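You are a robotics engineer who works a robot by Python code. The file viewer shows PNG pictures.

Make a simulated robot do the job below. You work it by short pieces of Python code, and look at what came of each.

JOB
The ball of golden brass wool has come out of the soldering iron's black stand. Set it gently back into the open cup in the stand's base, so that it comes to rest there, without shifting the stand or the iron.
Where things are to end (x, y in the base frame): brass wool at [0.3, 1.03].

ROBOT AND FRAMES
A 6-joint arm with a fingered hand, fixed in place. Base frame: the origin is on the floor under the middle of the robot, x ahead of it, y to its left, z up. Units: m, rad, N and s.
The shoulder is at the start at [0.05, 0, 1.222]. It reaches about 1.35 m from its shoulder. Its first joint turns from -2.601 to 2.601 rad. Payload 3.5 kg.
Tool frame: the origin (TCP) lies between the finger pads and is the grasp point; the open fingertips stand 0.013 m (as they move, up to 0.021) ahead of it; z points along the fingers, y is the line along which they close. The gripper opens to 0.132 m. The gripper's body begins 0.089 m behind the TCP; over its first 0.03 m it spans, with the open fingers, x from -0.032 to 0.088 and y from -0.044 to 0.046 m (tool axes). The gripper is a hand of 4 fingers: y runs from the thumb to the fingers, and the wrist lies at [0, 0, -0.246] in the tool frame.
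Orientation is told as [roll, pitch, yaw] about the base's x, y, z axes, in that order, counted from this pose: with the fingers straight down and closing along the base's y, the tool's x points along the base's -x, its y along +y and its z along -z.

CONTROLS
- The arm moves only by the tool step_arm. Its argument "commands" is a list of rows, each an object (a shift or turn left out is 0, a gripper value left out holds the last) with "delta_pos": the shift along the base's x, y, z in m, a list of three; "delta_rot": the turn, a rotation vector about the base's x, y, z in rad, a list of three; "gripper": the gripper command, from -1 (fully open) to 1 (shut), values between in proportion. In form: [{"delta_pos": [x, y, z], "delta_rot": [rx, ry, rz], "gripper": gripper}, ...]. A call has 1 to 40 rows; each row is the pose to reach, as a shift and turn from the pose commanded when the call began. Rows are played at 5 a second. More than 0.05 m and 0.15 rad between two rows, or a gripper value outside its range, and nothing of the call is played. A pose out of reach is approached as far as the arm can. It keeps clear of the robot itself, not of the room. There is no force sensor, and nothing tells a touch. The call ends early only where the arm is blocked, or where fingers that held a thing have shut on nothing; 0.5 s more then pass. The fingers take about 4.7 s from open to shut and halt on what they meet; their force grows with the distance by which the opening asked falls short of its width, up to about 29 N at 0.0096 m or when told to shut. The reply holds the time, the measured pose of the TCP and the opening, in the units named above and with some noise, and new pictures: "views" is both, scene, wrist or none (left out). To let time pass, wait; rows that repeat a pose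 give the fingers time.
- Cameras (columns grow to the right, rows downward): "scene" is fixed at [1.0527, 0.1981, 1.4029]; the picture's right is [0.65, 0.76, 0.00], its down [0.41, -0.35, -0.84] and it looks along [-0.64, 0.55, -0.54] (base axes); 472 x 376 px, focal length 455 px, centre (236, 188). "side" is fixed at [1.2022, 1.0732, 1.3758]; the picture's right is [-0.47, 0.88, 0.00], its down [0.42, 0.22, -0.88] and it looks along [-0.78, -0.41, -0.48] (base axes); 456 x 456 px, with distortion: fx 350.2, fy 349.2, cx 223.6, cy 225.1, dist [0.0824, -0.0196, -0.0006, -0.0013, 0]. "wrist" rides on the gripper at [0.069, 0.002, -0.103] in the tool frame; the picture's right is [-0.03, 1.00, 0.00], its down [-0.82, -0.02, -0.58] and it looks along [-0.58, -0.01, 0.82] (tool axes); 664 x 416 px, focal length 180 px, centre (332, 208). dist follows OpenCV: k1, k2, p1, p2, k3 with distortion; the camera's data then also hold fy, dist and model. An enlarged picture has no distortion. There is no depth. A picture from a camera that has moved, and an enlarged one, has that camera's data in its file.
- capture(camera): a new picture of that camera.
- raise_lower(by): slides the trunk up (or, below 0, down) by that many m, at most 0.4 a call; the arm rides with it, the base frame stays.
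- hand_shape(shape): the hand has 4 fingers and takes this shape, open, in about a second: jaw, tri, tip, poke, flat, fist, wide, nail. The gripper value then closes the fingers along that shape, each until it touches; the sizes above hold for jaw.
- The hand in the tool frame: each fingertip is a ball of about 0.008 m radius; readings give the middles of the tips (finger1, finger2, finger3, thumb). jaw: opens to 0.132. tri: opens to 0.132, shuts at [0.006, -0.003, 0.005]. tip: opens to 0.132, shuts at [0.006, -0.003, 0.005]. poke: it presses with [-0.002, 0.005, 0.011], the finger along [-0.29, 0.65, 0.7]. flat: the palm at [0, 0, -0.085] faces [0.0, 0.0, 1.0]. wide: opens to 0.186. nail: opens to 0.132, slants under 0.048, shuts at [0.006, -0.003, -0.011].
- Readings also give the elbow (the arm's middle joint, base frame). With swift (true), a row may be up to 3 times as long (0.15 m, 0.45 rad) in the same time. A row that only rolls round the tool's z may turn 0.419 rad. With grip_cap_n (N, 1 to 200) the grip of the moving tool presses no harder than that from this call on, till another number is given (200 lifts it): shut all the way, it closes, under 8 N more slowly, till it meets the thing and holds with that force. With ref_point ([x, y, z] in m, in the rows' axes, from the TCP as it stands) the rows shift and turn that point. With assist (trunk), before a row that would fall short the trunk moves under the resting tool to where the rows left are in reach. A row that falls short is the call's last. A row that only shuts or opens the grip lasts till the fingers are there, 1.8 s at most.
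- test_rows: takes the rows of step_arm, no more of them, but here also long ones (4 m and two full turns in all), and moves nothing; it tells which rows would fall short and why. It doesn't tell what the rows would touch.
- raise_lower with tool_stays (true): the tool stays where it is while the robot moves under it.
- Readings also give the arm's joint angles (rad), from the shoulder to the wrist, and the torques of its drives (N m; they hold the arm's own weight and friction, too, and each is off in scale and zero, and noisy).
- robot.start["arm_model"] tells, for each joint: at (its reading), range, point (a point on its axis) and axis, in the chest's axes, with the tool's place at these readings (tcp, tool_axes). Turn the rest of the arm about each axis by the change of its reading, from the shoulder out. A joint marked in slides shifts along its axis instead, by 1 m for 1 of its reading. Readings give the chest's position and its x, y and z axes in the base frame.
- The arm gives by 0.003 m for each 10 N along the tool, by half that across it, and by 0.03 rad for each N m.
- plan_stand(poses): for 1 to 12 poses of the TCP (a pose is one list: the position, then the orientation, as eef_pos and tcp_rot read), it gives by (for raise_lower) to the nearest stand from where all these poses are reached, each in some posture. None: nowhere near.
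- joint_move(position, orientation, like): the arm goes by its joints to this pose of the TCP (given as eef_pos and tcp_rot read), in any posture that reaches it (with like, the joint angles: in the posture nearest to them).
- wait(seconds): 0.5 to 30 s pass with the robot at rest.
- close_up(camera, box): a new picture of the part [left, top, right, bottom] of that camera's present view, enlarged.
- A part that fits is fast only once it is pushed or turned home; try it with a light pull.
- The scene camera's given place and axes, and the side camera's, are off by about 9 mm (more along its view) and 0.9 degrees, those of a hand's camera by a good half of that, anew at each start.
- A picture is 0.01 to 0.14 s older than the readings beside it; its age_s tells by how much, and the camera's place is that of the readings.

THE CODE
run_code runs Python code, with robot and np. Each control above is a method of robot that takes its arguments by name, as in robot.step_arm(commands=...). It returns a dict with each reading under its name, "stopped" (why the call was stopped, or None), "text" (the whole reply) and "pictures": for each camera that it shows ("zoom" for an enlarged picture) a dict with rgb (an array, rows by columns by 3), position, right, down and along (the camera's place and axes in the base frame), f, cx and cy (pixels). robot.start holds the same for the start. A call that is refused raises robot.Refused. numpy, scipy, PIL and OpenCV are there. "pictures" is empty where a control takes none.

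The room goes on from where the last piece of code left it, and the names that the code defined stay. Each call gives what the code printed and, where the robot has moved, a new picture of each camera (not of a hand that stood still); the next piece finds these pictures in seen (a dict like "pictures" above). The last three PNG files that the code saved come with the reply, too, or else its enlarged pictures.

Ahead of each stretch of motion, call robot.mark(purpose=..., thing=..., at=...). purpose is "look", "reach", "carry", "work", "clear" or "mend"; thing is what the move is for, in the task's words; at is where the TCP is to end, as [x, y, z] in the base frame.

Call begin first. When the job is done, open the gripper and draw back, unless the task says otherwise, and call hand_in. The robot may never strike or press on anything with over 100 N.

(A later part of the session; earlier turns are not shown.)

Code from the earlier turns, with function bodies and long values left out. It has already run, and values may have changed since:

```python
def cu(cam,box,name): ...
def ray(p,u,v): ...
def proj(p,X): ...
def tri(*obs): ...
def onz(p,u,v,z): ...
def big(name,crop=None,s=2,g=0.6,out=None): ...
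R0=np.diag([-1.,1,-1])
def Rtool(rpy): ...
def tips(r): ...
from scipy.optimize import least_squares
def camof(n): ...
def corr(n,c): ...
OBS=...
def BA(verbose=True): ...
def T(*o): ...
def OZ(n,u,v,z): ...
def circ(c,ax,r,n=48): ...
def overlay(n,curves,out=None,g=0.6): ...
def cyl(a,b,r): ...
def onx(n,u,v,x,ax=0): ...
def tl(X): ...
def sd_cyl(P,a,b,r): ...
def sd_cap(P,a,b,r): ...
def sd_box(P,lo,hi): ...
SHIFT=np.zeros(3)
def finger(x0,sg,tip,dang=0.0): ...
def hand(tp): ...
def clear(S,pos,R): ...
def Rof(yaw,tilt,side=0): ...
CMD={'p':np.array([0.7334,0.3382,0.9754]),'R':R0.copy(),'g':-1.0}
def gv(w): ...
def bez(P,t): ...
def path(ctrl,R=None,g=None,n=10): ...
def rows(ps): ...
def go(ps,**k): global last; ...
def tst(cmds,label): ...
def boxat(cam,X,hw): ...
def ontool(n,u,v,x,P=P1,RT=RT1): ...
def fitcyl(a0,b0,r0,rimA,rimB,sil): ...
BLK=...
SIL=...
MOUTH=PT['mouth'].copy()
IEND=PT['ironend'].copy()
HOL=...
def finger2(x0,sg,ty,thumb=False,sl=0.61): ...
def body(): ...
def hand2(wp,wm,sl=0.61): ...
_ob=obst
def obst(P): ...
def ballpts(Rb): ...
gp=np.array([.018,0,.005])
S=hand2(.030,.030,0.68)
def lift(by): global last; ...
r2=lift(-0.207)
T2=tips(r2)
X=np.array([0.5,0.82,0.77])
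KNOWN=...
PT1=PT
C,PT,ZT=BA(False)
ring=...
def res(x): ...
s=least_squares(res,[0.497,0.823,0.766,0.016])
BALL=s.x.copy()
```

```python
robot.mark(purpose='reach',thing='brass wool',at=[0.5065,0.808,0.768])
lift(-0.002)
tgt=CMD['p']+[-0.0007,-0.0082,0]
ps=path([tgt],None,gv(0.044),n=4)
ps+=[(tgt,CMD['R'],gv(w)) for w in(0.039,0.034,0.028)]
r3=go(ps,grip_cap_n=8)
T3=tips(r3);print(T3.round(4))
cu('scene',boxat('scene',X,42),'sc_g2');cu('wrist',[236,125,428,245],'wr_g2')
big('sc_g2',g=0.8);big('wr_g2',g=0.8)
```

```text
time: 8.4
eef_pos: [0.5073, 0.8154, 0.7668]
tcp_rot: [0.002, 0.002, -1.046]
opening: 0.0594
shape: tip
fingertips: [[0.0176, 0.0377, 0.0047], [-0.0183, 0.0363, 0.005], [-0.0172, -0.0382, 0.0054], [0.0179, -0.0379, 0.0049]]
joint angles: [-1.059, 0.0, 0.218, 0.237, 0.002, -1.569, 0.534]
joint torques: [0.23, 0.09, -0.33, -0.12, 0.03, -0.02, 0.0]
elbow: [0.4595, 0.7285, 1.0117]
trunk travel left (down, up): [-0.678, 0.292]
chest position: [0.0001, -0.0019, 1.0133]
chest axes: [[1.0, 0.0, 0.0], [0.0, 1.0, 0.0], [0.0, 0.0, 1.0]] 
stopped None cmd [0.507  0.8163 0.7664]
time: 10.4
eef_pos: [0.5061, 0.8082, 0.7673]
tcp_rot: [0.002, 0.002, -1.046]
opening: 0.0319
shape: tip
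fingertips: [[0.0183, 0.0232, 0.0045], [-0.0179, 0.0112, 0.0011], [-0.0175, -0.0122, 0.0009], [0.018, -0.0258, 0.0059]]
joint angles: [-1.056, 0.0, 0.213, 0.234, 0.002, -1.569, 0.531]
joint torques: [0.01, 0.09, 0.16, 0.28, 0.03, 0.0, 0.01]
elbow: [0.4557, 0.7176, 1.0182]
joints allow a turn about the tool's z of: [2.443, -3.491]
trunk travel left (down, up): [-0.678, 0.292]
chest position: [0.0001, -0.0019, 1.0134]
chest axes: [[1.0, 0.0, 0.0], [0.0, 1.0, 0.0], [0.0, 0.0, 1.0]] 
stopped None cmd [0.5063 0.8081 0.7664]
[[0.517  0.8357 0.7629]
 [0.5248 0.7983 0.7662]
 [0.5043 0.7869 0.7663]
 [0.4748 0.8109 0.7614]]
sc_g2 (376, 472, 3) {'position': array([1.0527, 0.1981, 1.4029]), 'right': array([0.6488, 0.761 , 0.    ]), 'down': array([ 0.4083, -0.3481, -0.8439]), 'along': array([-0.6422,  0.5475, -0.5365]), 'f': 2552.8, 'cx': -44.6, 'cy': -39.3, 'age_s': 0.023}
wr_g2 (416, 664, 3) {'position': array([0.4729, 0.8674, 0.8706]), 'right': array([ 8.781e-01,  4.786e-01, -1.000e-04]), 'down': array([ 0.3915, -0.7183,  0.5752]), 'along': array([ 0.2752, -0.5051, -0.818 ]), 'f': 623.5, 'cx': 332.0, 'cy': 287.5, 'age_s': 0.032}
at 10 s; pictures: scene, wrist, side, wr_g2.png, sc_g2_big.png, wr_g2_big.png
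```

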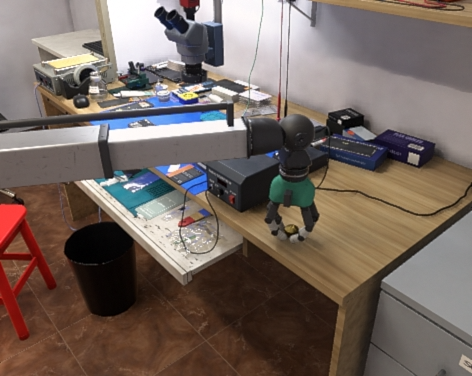

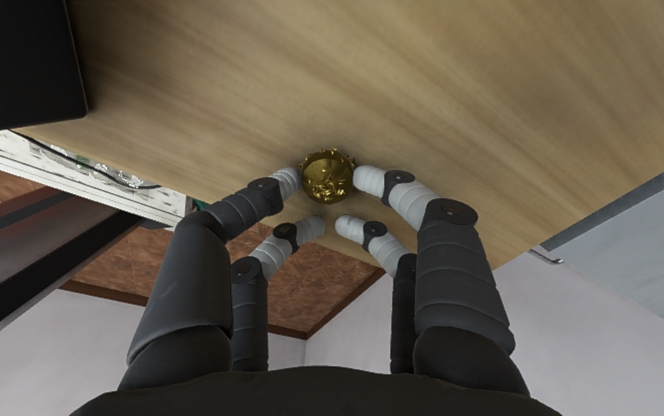

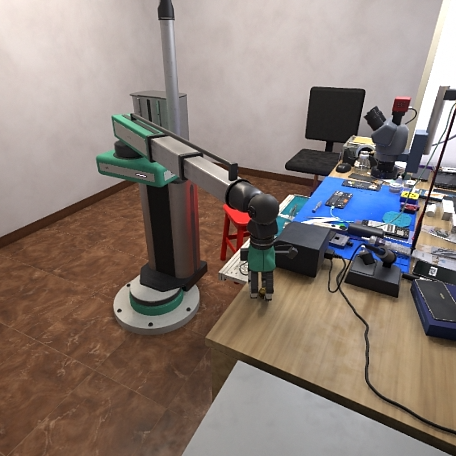

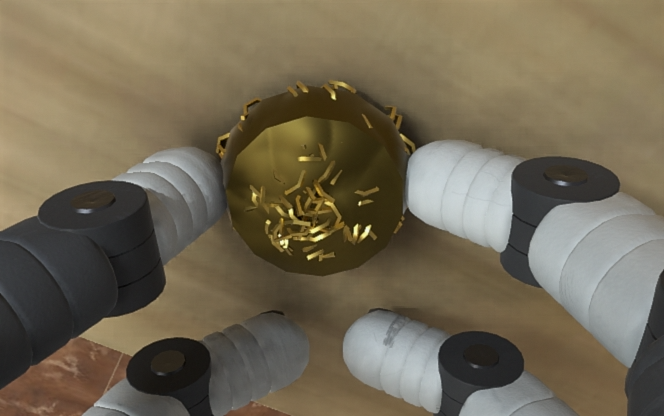

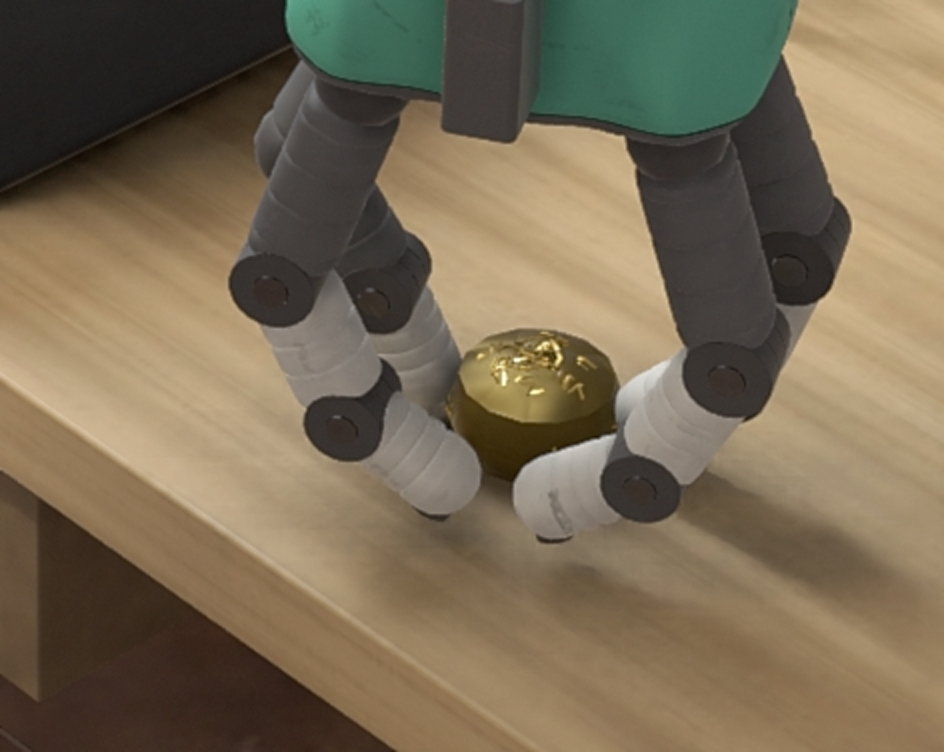

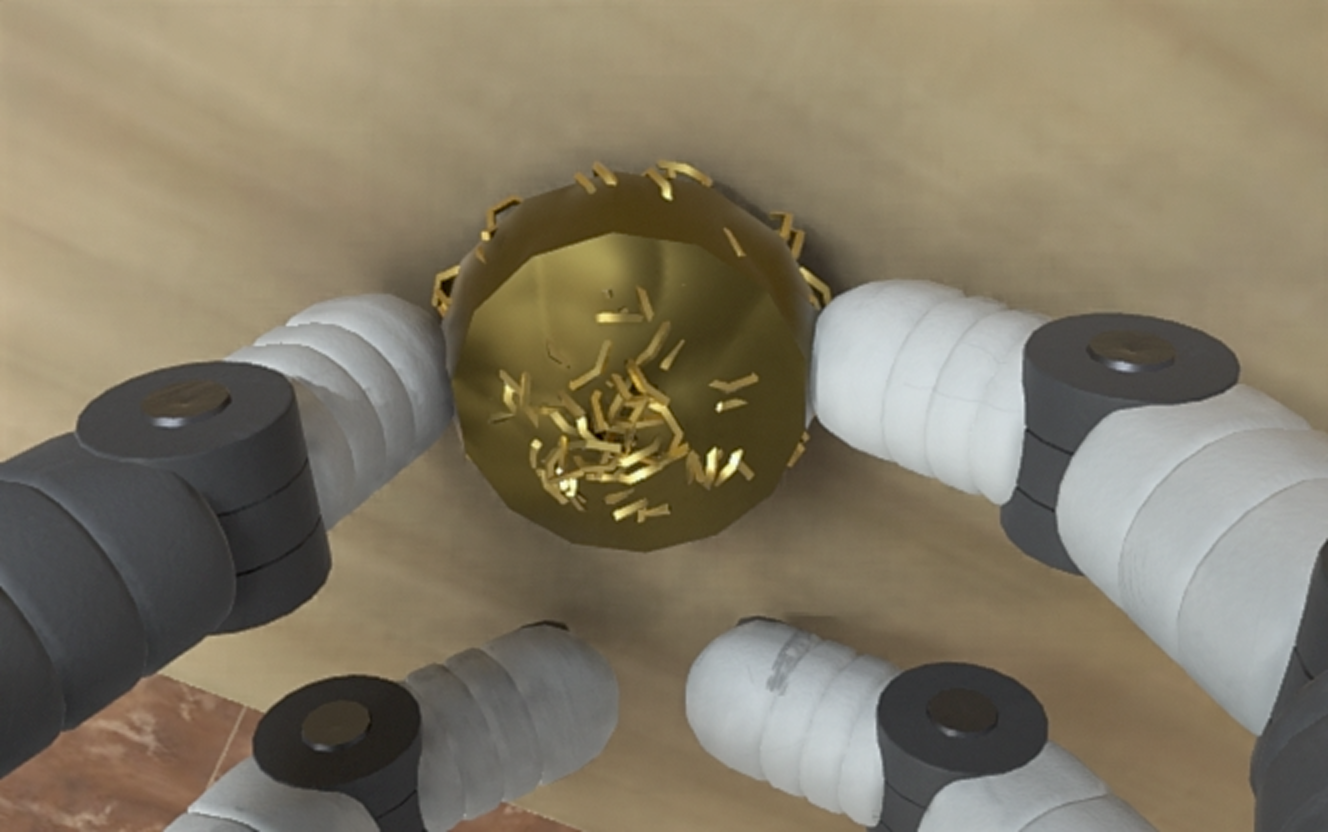

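```python
P3=np.array(r3['eef_pos']);RT3=Rtool(r3['tcp_rot'])
J={}
for nm,u,v,x in [('f3 pip',270,290,-.028),('f3 dip',341,428,-.0273),('f2 pip',727,380,-.028),('f2 dip',639,490,-.0273),('f1 pip',790,268,.008),('th dip',373,302,.008),('f2 nail',553,541,-.018),('f3 nail',436,519,-.018)]:
    J[nm]=ontool('sc_g2',u,v,x,P3,RT3);print(nm,J[nm])
J['f1 dip']=ontool('wr_g2',1131,347,.0275,P3,RT3);print(J['f1 dip'],ontool('wr_g2',186,398,.028,P3,RT3))
def chain(x0,pts,nail=True):
    S=[]
    for A,B,r0,r1 in zip(pts[:-1],pts[1:],(.0115,.011,.0098),(.0115,.010,.0082)):
        for t in np.linspace(0,1,6):
            q=np.array(A)+(np.array(B)-A)*t;S.append([x0,q[0],q[1],r0+(r1-r0)*t])
    for dx in(-.004,.004):S.append([x0+dx,pts[-1][0],pts[-1][1]+0.0075,0.0015])
    return S
def hstate(o=0.0,back=0.0):
    S=body()
    S+=chain(.018,[(.032,-.086),J['f1 pip'][1:]+[o/2,0],J['f1 dip'][1:]+[o,0],(.0232+o,.0047)])
    S+=chain(.018,[(-.032,-.086),(-.048-o/2,-.046),J['th dip'][1:]-[o,0],(-.0258-o,.0057)])
    for sg,k in((1,'f2'),(-1,'f3')):
        A=np.array([(sg*.032,-.086),J[k+' pip'][1:],J[k+' dip'][1:],(sg*.0117,.001)])
        B=np.array([(sg*.032,-.086),(sg*.05,-.045),(sg*.042,-.013),(sg*.029,.005)])
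        S+=chain(-.018,list(A+(B-A)*back))
    return np.array(S)
SH=hstate();SR=np.vstack([hstate(0.005,1.0),hstate(0.002,0.5)])
def rr(x0,x1,y0,y1,r):
    P=[]
    for cx,cy,a0 in((x1-r,y0+r,-90),(x1-r,y1-r,0),(x0+r,y1-r,90),(x0+r,y0+r,180)):
        for a in(0,45,90):P.append([cx+r*np.cos(np.radians(a0+a)),cy+r*np.sin(np.radians(a0+a)),0.7922])
    return np.array(P+[P[0]])
RIM=rr(.2415,.3275,1.0053,1.0622,0.005)
_ob2=obst
def obst(P):
    d=_ob2(P);Q=P-SHIFT
    d['stand']=np.min([sd_box(Q,[0.234,1.003,0.7],[0.334,1.13,0.7908]),sd_box(Q,[0.231,1.000,0.7],[0.337,1.13,0.778])]+[sd_cap(Q,RIM[i],RIM[i+1],0.0016) for i in range(len(RIM)-1)],0);return d
gp=np.array([.018,-.0013,.0052])
def ballpts(Rb):
    P=np.vstack([circ([0,0,-0.010],[0,0,1],0.016,25),circ([0,0,-0.0065],[0,0,1],0.0185,25),circ([0,0,0.005],[0,0,1],0.016,25),[[0,0,0.011]]])
    return P@Rb.T
for tilt in(14,18,22,26,30,34):
    best=[]
    for yaw in range(-80,-39,5):
        for side in(-5,0,5,10):
            R=Rof(yaw,tilt,side);B=ballpts(R@R0.T);z=0.792-B[:,2].min()
            for gx,gy in((0.306,1.024),(0.303,1.024),(0.306,1.027),(0.309,1.024)):
                Gp=np.array([gx,gy,z]);c=clear(np.vstack([SH,SR]),Gp-R@gp,R);st=c.pop('stand');k=min(c,key=c.get)
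                rim=min(sd_cap(B+Gp,RIM[i],RIM[i+1],0.0016).min() for i in range(len(RIM)-1))
                best.append((min(c[k],2*st),yaw,side,gx,gy,round(float(z),4),'stand',st,'ballrim',round(float(rim),4),{k:v for k,v in c.items() if v<0.015}))
    best.sort(key=lambda b:-b[0]);print(tilt,best[0],'\n   ',[b for b in best if b[3]<0.308][0])
```

```text
f3 pip [-0.028  -0.0448 -0.0428]
f3 dip [-0.0273 -0.0298 -0.0125]
f2 pip [-0.028   0.0447 -0.0431]
f2 dip [-0.0273  0.0296 -0.0124]
f1 pip [ 0.008   0.049  -0.0454]
th dip [ 0.008  -0.0335 -0.0176]
f2 nail [-0.018   0.0116  0.0119]
f3 nail [-0.018  -0.0121  0.0126]
[ 0.0275  0.0363 -0.0141] [ 0.028  -0.0329 -0.02  ]
14 (0.0066, -70, 0, 0.309, 1.024, 0.8056, 'stand', 0.0033, 'ballrim', 0.002, {'black': 0.0077, 'silver': 0.0066, 'iron': 0.0101, 'plug': 0.0093}) 
    (0.0048, -65, 0, 0.306, 1.024, 0.8056, 'stand', 0.0024, 'ballrim', 0.0021, {'black': 0.0081, 'silver': 0.0058, 'iron': 0.0067, 'plug': 0.0099})
18 (0.0058, -70, 5, 0.309, 1.024, 0.8066, 'stand', 0.003, 'ballrim', 0.0025, {'black': 0.0071, 'silver': 0.0058, 'plug': 0.0063}) 
    (0.0048, -65, 5, 0.306, 1.024, 0.8066, 'stand', 0.0024, 'ballrim', 0.0024, {'black': 0.0076, 'silver': 0.0051, 'iron': 0.0126, 'plug': 0.007})
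22 (0.0036, -65, 10, 0.306, 1.024, 0.8076, 'stand', 0.0018, 'ballrim', 0.0033, {'black': 0.0069, 'silver': 0.0041, 'plug': 0.0036}) 
    (0.0036, -65, 10, 0.306, 1.024, 0.8076, 'stand', 0.0018, 'ballrim', 0.0033, {'black': 0.0069, 'silver': 0.0041, 'plug': 0.0036})
26 (0.0036, -40, 5, 0.309, 1.024, 0.8081, 'stand', 0.0018, 'ballrim', 0.0033, {'iron': 0.0039}) 
    (0.002, -65, 10, 0.306, 1.024, 0.8082, 'stand', 0.001, 'ballrim', 0.004, {'black': 0.0064, 'silver': 0.0042, 'station': 0.0147, 'plug': 0.0021})
30 (0.0016, -45, 5, 0.309, 1.024, 0.8087, 'stand', 0.0008, 'ballrim', 0.0036, {'iron': 0.0115, 'station': 0.0134, 'plug': 0.0138}) 
    (0.0002, -40, 10, 0.306, 1.024, 0.8088, 'stand', 0.0001, 'ballrim', 0.0042, {'silver': 0.0149, 'iron': 0.0095, 'station': 0.0114, 'plug': 0.012})
34 (-0.0002, -45, 10, 0.309, 1.024, 0.8094, 'stand', -0.0001, 'ballrim', 0.0042, {'silver': 0.0147, 'station': 0.0059, 'plug': 0.0106}) 
    (-0.0034, -40, 10, 0.306, 1.024, 0.8094, 'stand', -0.0017, 'ballrim', 0.0048, {'silver': 0.0144, 'iron': 0.0133, 'station': 0.0068, 'plug': 0.0106})
at 10 s; pictures: none, as the robot has not moved
```

```python
def chain(x0,pts):
    S=[]
    for A,B,r0,r1 in zip(pts[:-1],pts[1:],(.0115,.011,.0098),(.0115,.010,.0082)):
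        for t in np.linspace(0,1,6):
            q=np.array(A)+(np.array(B)-A)*t;S.append([x0,q[0],q[1],r0+(r1-r0)*t])
    for dx in(-.004,.004):S.append([x0+dx,pts[-1][0],pts[-1][1]+0.0088,0.0015])
    return S
SH=hstate();SR=np.vstack([hstate(0.005,1.0),hstate(0.002,0.5)])
SB=np.vstack([SH,np.c_[ballpts(R0)+gp,np.full(76,0.0005)]])
RP=Rof(-66,16,2)
def mn(S,poses):
    cs=[clear(S,p,R) for p,R in poses];return {k:min(c[k] for c in cs) for k in cs[0] if min(c[k] for c in cs)<0.03}
print('final',mn(np.vstack([SH,SR]),[(np.array([.306,1.0245,.806])-RP@gp,RP)]))
for gy in(1.0245,1.02,1.015,1.01,1.005):
    print(gy,mn(SB,[(np.array([.306,gy,z])-RP@gp,RP) for z in np.linspace(.818,.89,20)]))
for z in(.81,.815,.82,.825,.83,.84):print(z,mn(SB,[(np.array([.306,1.0245,z])-RP@gp,RP)]))
def level(ps,zw):
    return [(np.r_[p[:2],zw+0.2463*R[2,2]],R,g) for p,R,g in ps]
save=dict(CMD);CMD['p']=CMD['p']+[0,0,0.11]
zw=CMD['p'][2]+0.2463
hov=np.array([.306,1.010,0])-RP@gp;hov[2]=CMD['p'][2]
carry=level(path([[0.35,0.86,hov[2]],hov],RP,None,n=14),zw)
print('carry',mn(SB,[(p,R) for p,R,g in level(path([[0.35,0.86,hov[2]],hov],RP,None,n=60),zw)]),carry[-1][0]+RP@gp)
tst(rows(carry),'carry');CMD.update(save)
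```

```text
final {'black': 0.0071, 'silver': 0.005, 'iron': 0.01, 'stand': 0.0009, 'station': 0.027, 'plug': 0.008}
1.0245 {'black': 0.0096, 'silver': 0.0101, 'holder': 0.0079, 'iron': -0.005, 'cord': 0.0183, 'stand': 0.0111, 'plug': 0.0288}
1.02 {'black': 0.0124, 'silver': 0.0122, 'holder': 0.0122, 'iron': -0.0009, 'cord': 0.0189, 'stand': 0.0099, 'station': 0.0261, 'plug': 0.0288}
1.015 {'black': 0.016, 'silver': 0.0147, 'holder': 0.0171, 'iron': 0.0037, 'cord': 0.0203, 'stand': 0.0098, 'station': 0.0212, 'plug': 0.026}
1.01 {'black': 0.0195, 'silver': 0.0172, 'holder': 0.0221, 'iron': 0.0084, 'cord': 0.0223, 'stand': 0.0107, 'station': 0.0162, 'plug': 0.0227}
1.005 {'black': 0.0219, 'silver': 0.0201, 'holder': 0.027, 'iron': 0.013, 'cord': 0.0249, 'stand': 0.0117, 'station': 0.0113, 'plug': 0.0202}
0.81 {'black': 0.0088, 'silver': 0.0089, 'holder': 0.028, 'iron': 0.0088, 'stand': 0.0044, 'station': 0.0294, 'plug': 0.022}
0.815 {'black': 0.0092, 'silver': 0.0095, 'holder': 0.0248, 'iron': 0.0065, 'stand': 0.0084, 'plug': 0.0263}
0.82 {'black': 0.0101, 'silver': 0.0106, 'holder': 0.0217, 'iron': 0.0046, 'stand': 0.0129}
0.825 {'black': 0.0114, 'silver': 0.0121, 'holder': 0.0188, 'iron': 0.0021, 'stand': 0.0177}
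0.83 {'black': 0.0129, 'silver': 0.0134, 'holder': 0.0162, 'iron': 0.0003, 'cord': 0.0287, 'stand': 0.0225}
0.84 {'black': 0.0185, 'silver': 0.0186, 'holder': 0.0116, 'iron': -0.0041, 'cord': 0.0249}
carry {'iron': 0.0146, 'cord': 0.0283, 'station': 0.0161} [0.306      1.01       0.88600782]
carry -> every row is in reach
at 10 s; pictures: scene, wrist, side
```

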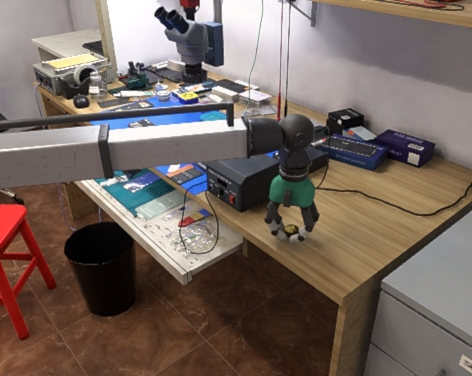

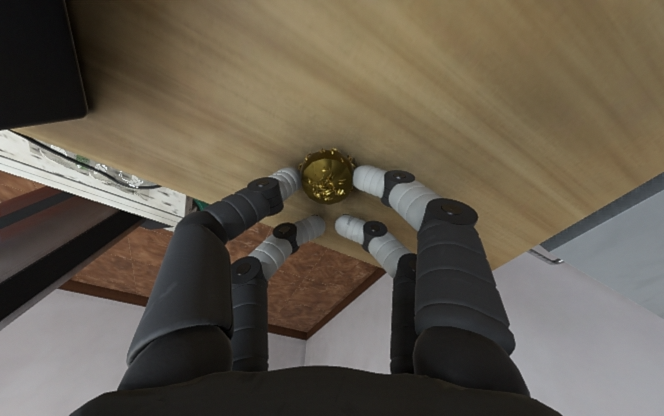

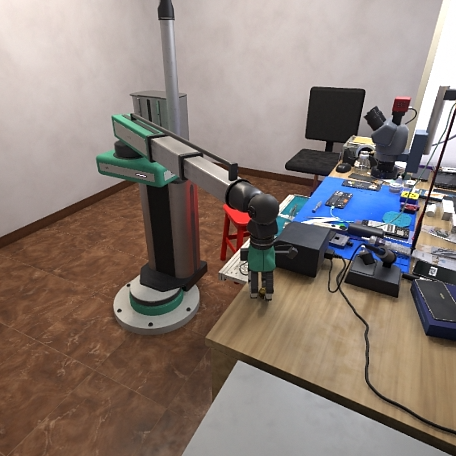

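```python
fin=np.array([.306,1.0245,.806])-RP@gp
robot.mark(purpose='carry',thing='brass wool',at=fin.round(3).tolist())
r4=lift(0.11)
ft=np.array(r4['fingertips'])
if r4['stopped'] is None and ft[0,1]-ft[3,1]>0.046:
    zw=CMD['p'][2]+0.2463
    hov=np.array([.306,1.008,0])-RP@gp;hov[2]=CMD['p'][2]
    r5=go(level(path([[0.35,0.86,hov[2]],hov],RP,None,n=15),zw))
    T5=tips(r5);print(T5.round(4),(T5[0]+T5[3])/2)
    X=np.array([0.31,1.02,0.85])
    cu('scene',boxat('scene',X,48),'sc_v');cu('side',boxat('side',X,36),'sd_v');cu('wrist',[190,40,480,222],'wr_v')
    big('sc_v',g=0.7);big('sd_v',g=0.7);big('wr_v',g=0.6)
```

```text
time: 11.9
eef_pos: [0.5059, 0.8071, 0.8786]
tcp_rot: [0.002, 0.002, -1.046]
opening: 0.0306
shape: tip
fingertips: [[0.0183, 0.0232, 0.0045], [-0.0182, 0.0099, 0.0007], [-0.0174, -0.0108, 0.001], [0.018, -0.0258, 0.0059]]
joint angles: [-1.056, 0.0, 0.213, 0.234, 0.002, -1.571, 0.531]
joint torques: [0.06, 0.08, 0.41, 0.32, 0.03, 0.03, 0.0]
elbow: [0.461, 0.7223, 1.124]
trunk travel left (down, up): [-0.788, 0.182]
chest position: [0.0, 0.0003, 1.1227]
chest axes: [[1.0, 0.0, 0.0001], [0.0, 1.0, 0.0002], [-0.0001, -0.0002, 1.0]] 
stopped None cmd [0.5063 0.8081 0.8764]
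time: 15.3
eef_pos: [0.3144, 0.9913, 0.8853]
tcp_rot: [0.036, 0.281, -1.157]
opening: 0.0306
shape: tip
fingertips: [[0.0183, 0.0232, 0.0045], [-0.0182, 0.0099, 0.0007], [-0.0174, -0.0108, 0.001], [0.018, -0.0258, 0.0059]]
joint angles: [-1.272, 0.0, 0.236, 0.253, 0.161, -1.337, 0.845]
joint torques: [0.08, 0.09, -0.54, -0.39, 0.27, 0.33, -0.01]
elbow: [0.3072, 0.8317, 1.1234]
joints allow a turn about the tool's z of: [2.094, -3.84]
trunk travel left (down, up): [-0.788, 0.182]
chest position: [0.0, 0.0007, 1.1223]
chest axes: [[1.0, 0.0, 0.0], [0.0, 1.0, -0.0001], [0.0, 0.0001, 1.0]] 
stopped None cmd [0.3146 0.9913 0.8861]
[[0.3283 1.0177 0.8869]
 [0.3305 0.9794 0.8799]
 [0.3111 0.972  0.8791]
 [0.2833 0.9986 0.8837]] [0.30578552 1.00815061 0.88529553]
sc_v (376, 472, 3) {'position': array([1.0527, 0.1981, 1.4029]), 'right': array([0.6488, 0.761 , 0.    ]), 'down': array([ 0.4083, -0.3481, -0.8439]), 'along': array([-0.6422,  0.5475, -0.5365]), 'f': 2221.2, 'cx': -22.8, 'cy': 410.2, 'age_s': 0.047}
sd_v (456, 456, 3) {'position': array([1.2022, 1.0732, 1.3758]), 'right': array([-0.4662,  0.8847,  0.    ]), 'down': array([ 0.4209,  0.2218, -0.8796]), 'along': array([-0.7781, -0.4101, -0.4758]), 'f': 2229.6, 'cx': -622.9, 'cy': 51.0, 'age_s': 0.018}
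wr_v (416, 664, 3) {'position': array([0.2973, 1.0249, 1.004 ]), 'right': array([0.9282, 0.3715, 0.0247]), 'down': array([ 0.3435, -0.88  ,  0.3279]), 'along': array([ 0.1436, -0.2959, -0.9444]), 'f': 412.1, 'cx': 325.1, 'cy': 384.0, 'age_s': 0.023}
at 15 s; pictures: scene, wrist, side, sc_v_big.png, sd_v_big.png, wr_v_big.png
```

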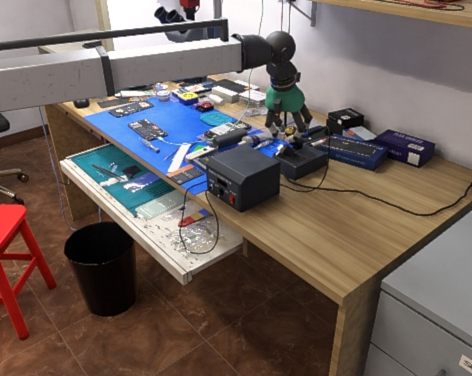

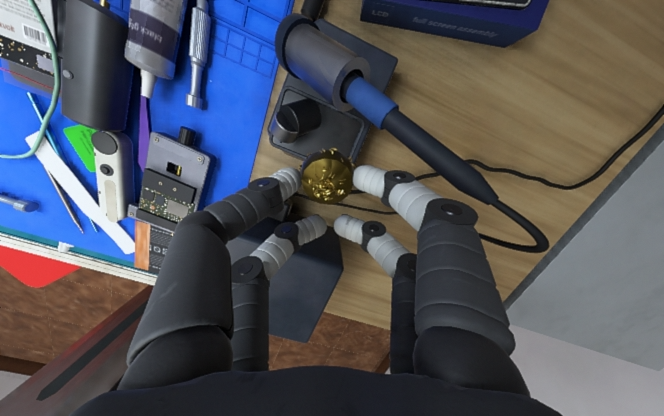

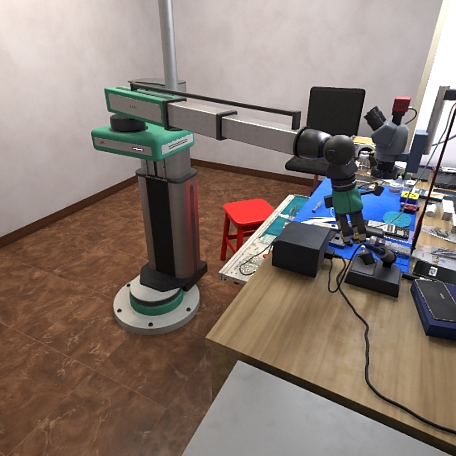

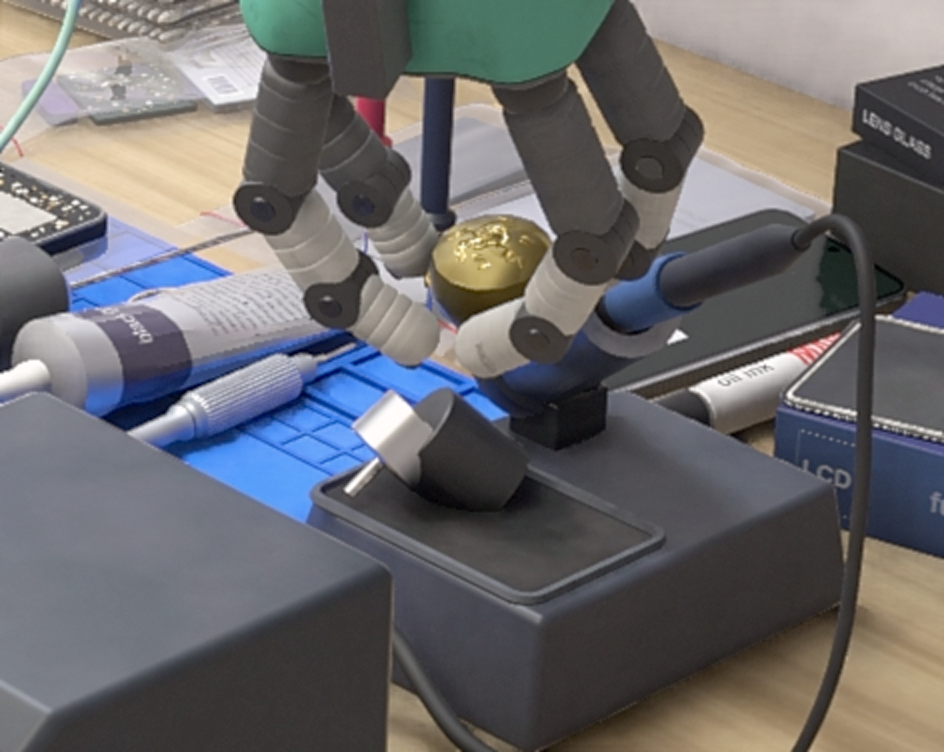

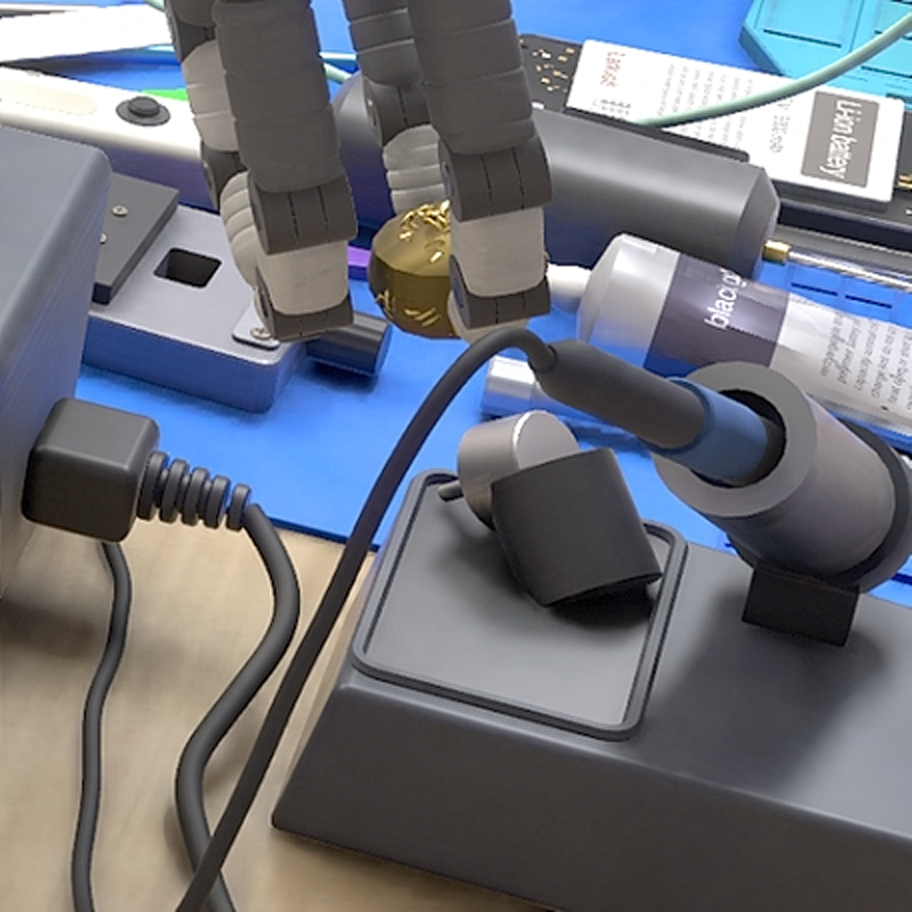

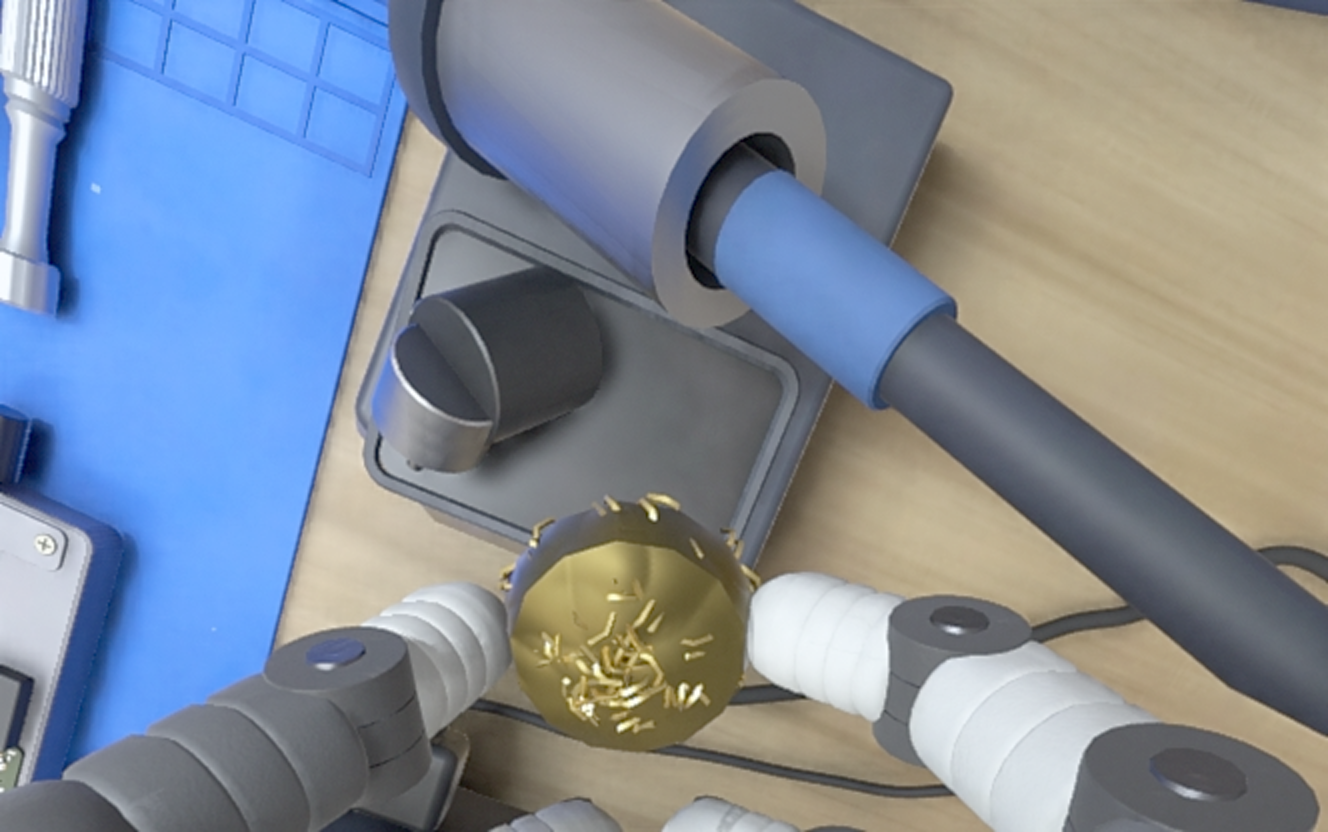

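```python
def model(r):
    P=np.array(r['eef_pos']);R=Rtool(r['tcp_rot']);g=P+R@gp
    cv_=[RIM+[0,0,0.0013]+SHIFT]+[c+SHIFT for c in cyl(*BLK)+cyl(*SIL)+[circ(HOL[0],HOL[1]-HOL[0],HOL[2]),np.array([MOUTH,IEND])]]
    ax=-R[:,2]
    cv_+=[circ(g+ax*0.005,ax,0.016),circ(g-ax*0.010,ax,0.016)]
    for k in('f3 pip','f2 pip','f1 pip','th dip'):cv_.append(circ(P+R@J[k],R[:,0],0.0035))
    return cv_
m=model(r5)
for n in('sc_v','sd_v','wr_v'):overlay(n,m)
for uv in [(780,375),(738,500),(660,322),(440,228),(378,455),(500,515)]:print(uv,OZ('wr_v',*uv,0.7937))
```

```text
(780, 375) [0.3222 1.0609 0.7937]
(738, 500) [0.3242 1.0323 0.7937]
(660, 322) [0.2925 1.0606 0.7937]
(440, 228) [0.2417 1.0595 0.7937]
(378, 455) [0.2418 1.0102 0.7937]
(500, 515) [0.2724 1.0079 0.7937]
at 15 s; pictures: sc_v_ov.png, sd_v_ov.png, wr_v_ov.png
```

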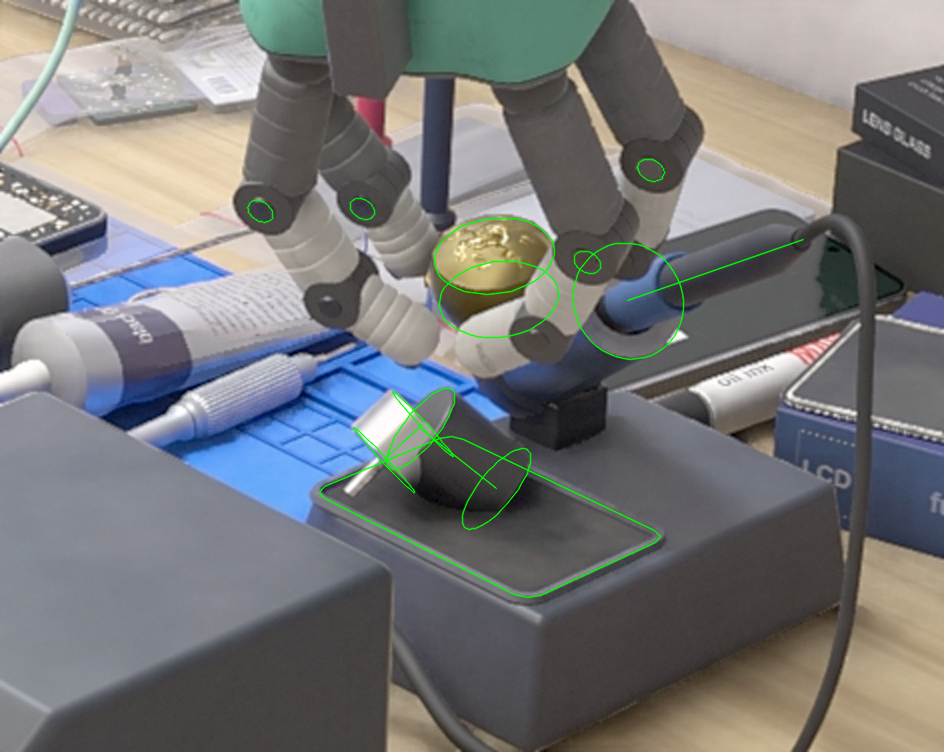

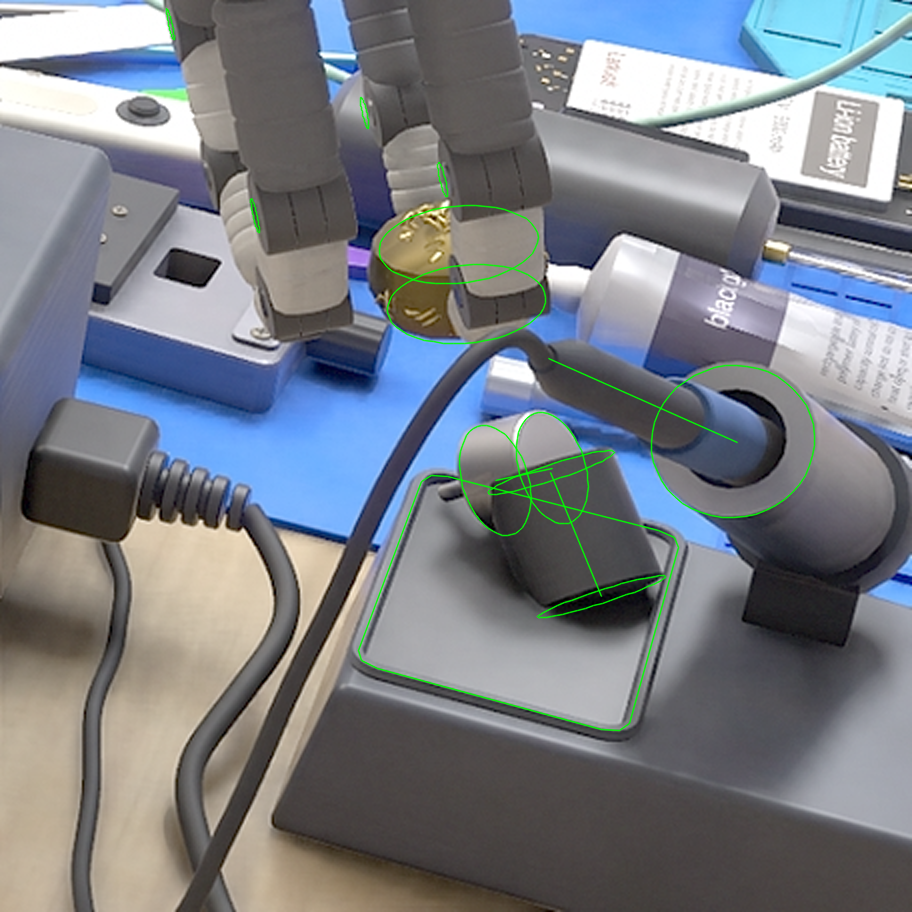

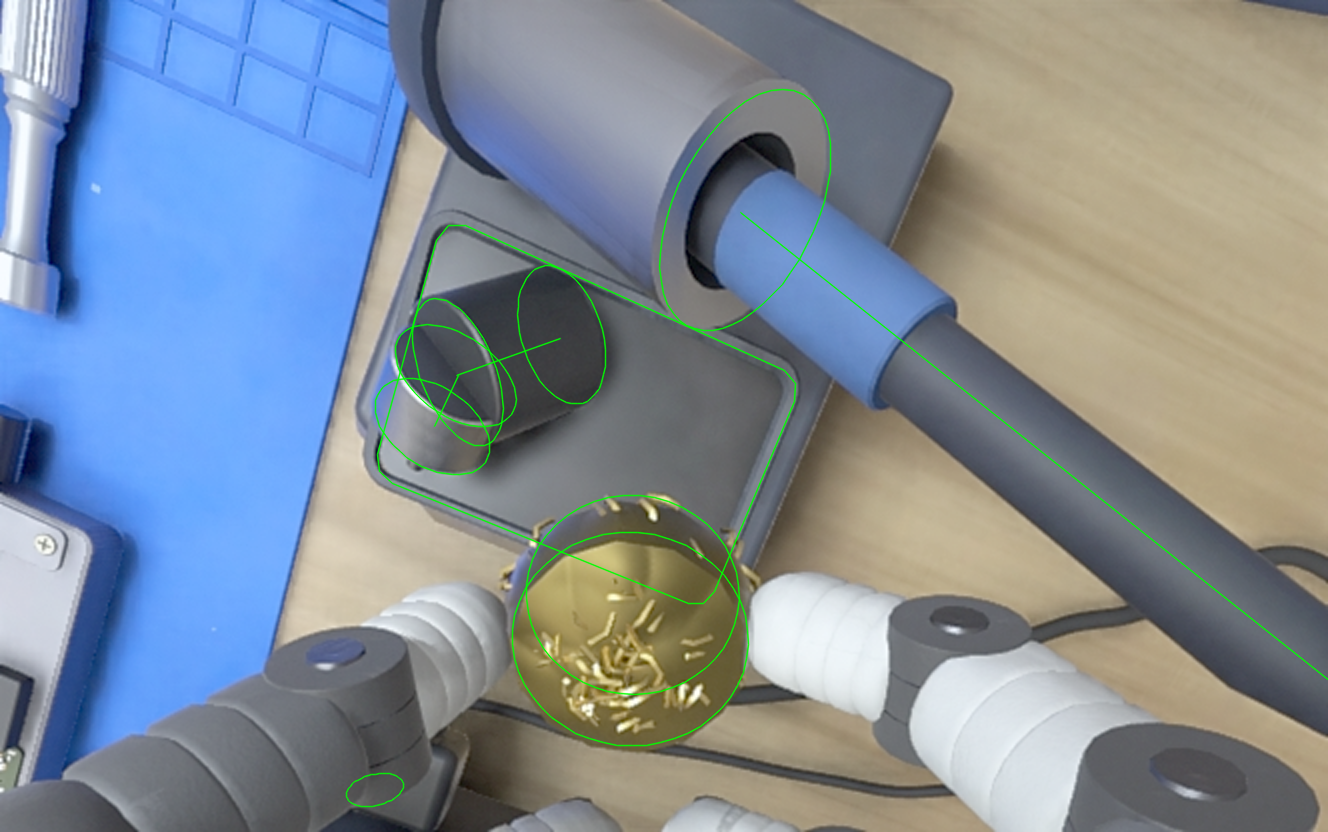

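```python
SHIFT=np.array([-0.0008,0.0006,0.0])
robot.mark(purpose='carry',thing='brass wool',at=(np.array([.305,1.0255,.806])-RP@gp).round(3).tolist())
r6=lift(-0.073)
g6=np.array(r6['eef_pos'])+Rtool(r6['tcp_rot'])@gp;print(g6)
if r6['stopped'] is None and 0.810<g6[2]<0.816:
    r7=go(path([CMD['p']+[-0.001,0.0175,0]],None,None,n=5))
    T7=tips(r7);print(T7.round(4),(T7[0]+T7[3])/2)
    X=np.array([0.305,1.025,0.81])
    cu('scene',boxat('scene',X,30),'sc_w');cu('side',boxat('side',X,24),'sd_w');cu('wrist',[226,105,438,238],'wr_w')
    big('sc_w',g=0.6);big('sd_w',g=0.6);big('wr_w',g=0.6)
```

```text
time: 16.7
eef_pos: [0.3141, 0.9914, 0.8133]
tcp_rot: [0.036, 0.281, -1.155]
opening: 0.0306
shape: tip
fingertips: [[0.0183, 0.0232, 0.0045], [-0.0182, 0.0099, 0.0007], [-0.0174, -0.0108, 0.001], [0.018, -0.0258, 0.0059]]
joint angles: [-1.272, 0.0, 0.236, 0.253, 0.161, -1.337, 0.845]
joint torques: [0.27, 0.1, 0.15, 0.18, 0.19, 0.28, 0.01]
elbow: [0.3046, 0.8299, 1.0499]
trunk travel left (down, up): [-0.715, 0.255]
chest position: [0.0011, 0.0005, 1.05]
chest axes: [[1.0, 0.0, 0.0], [0.0, 1.0, 0.0001], [0.0, -0.0001, 1.0]] 
stopped None cmd [0.3146 0.9913 0.8131]
[0.30551004 1.00810151 0.81325393]
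time: 18.0
eef_pos: [0.3153, 1.0096, 0.813]
tcp_rot: [0.034, 0.279, -1.157]
opening: 0.0306
shape: tip
fingertips: [[0.0183, 0.0232, 0.0045], [-0.0182, 0.0099, 0.0007], [-0.0174, -0.0108, 0.001], [0.018, -0.0258, 0.0059]]
joint angles: [-1.279, 0.0, 0.244, 0.262, 0.159, -1.337, 0.85]
joint torques: [-0.16, 0.12, -0.6, -0.4, 0.21, 0.32, 0.01]
elbow: [0.3077, 0.8481, 1.0498]
joints allow a turn about the tool's z of: [2.094, -3.84]
trunk travel left (down, up): [-0.715, 0.255]
chest position: [0.0011, 0.0007, 1.0501]
chest axes: [[1.0, 0.0, 0.0], [0.0, 1.0, -0.0001], [0.0, 0.0001, 1.0]] 
stopped None cmd [0.3136 1.0088 0.8131]
[[0.3292 1.036  0.8145]
 [0.3314 0.9977 0.8076]
 [0.312  0.9903 0.8069]
 [0.2842 1.0169 0.8114]] [0.30667618 1.02644579 0.81295989]
sc_w (376, 472, 3) {'position': array([1.0527, 0.1981, 1.4029]), 'right': array([0.6488, 0.761 , 0.    ]), 'down': array([ 0.4083, -0.3481, -0.8439]), 'along': array([-0.6422,  0.5475, -0.5365]), 'f': 3563.2, 'cx': -171.3, 'cy': 454.3, 'age_s': 0.018}
sd_w (456, 456, 3) {'position': array([1.2022, 1.0732, 1.3758]), 'right': array([-0.4662,  0.8847,  0.    ]), 'down': array([ 0.4209,  0.2218, -0.8796]), 'along': array([-0.7781, -0.4101, -0.4758]), 'f': 3344.3, 'cx': -1040.3, 'cy': -141.3, 'age_s': 0.022}
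wr_w (416, 664, 3) {'position': array([0.2966, 1.0431, 0.9324]), 'right': array([0.9283, 0.371 , 0.0259]), 'down': array([ 0.3425, -0.8797,  0.3299]), 'along': array([ 0.1452, -0.2974, -0.9436]), 'f': 563.9, 'cx': 332.0, 'cy': 322.2, 'age_s': 0.027}
at 18 s; pictures: scene, wrist, side, sc_w_big.png, sd_w_big.png, wr_w_big.png
```

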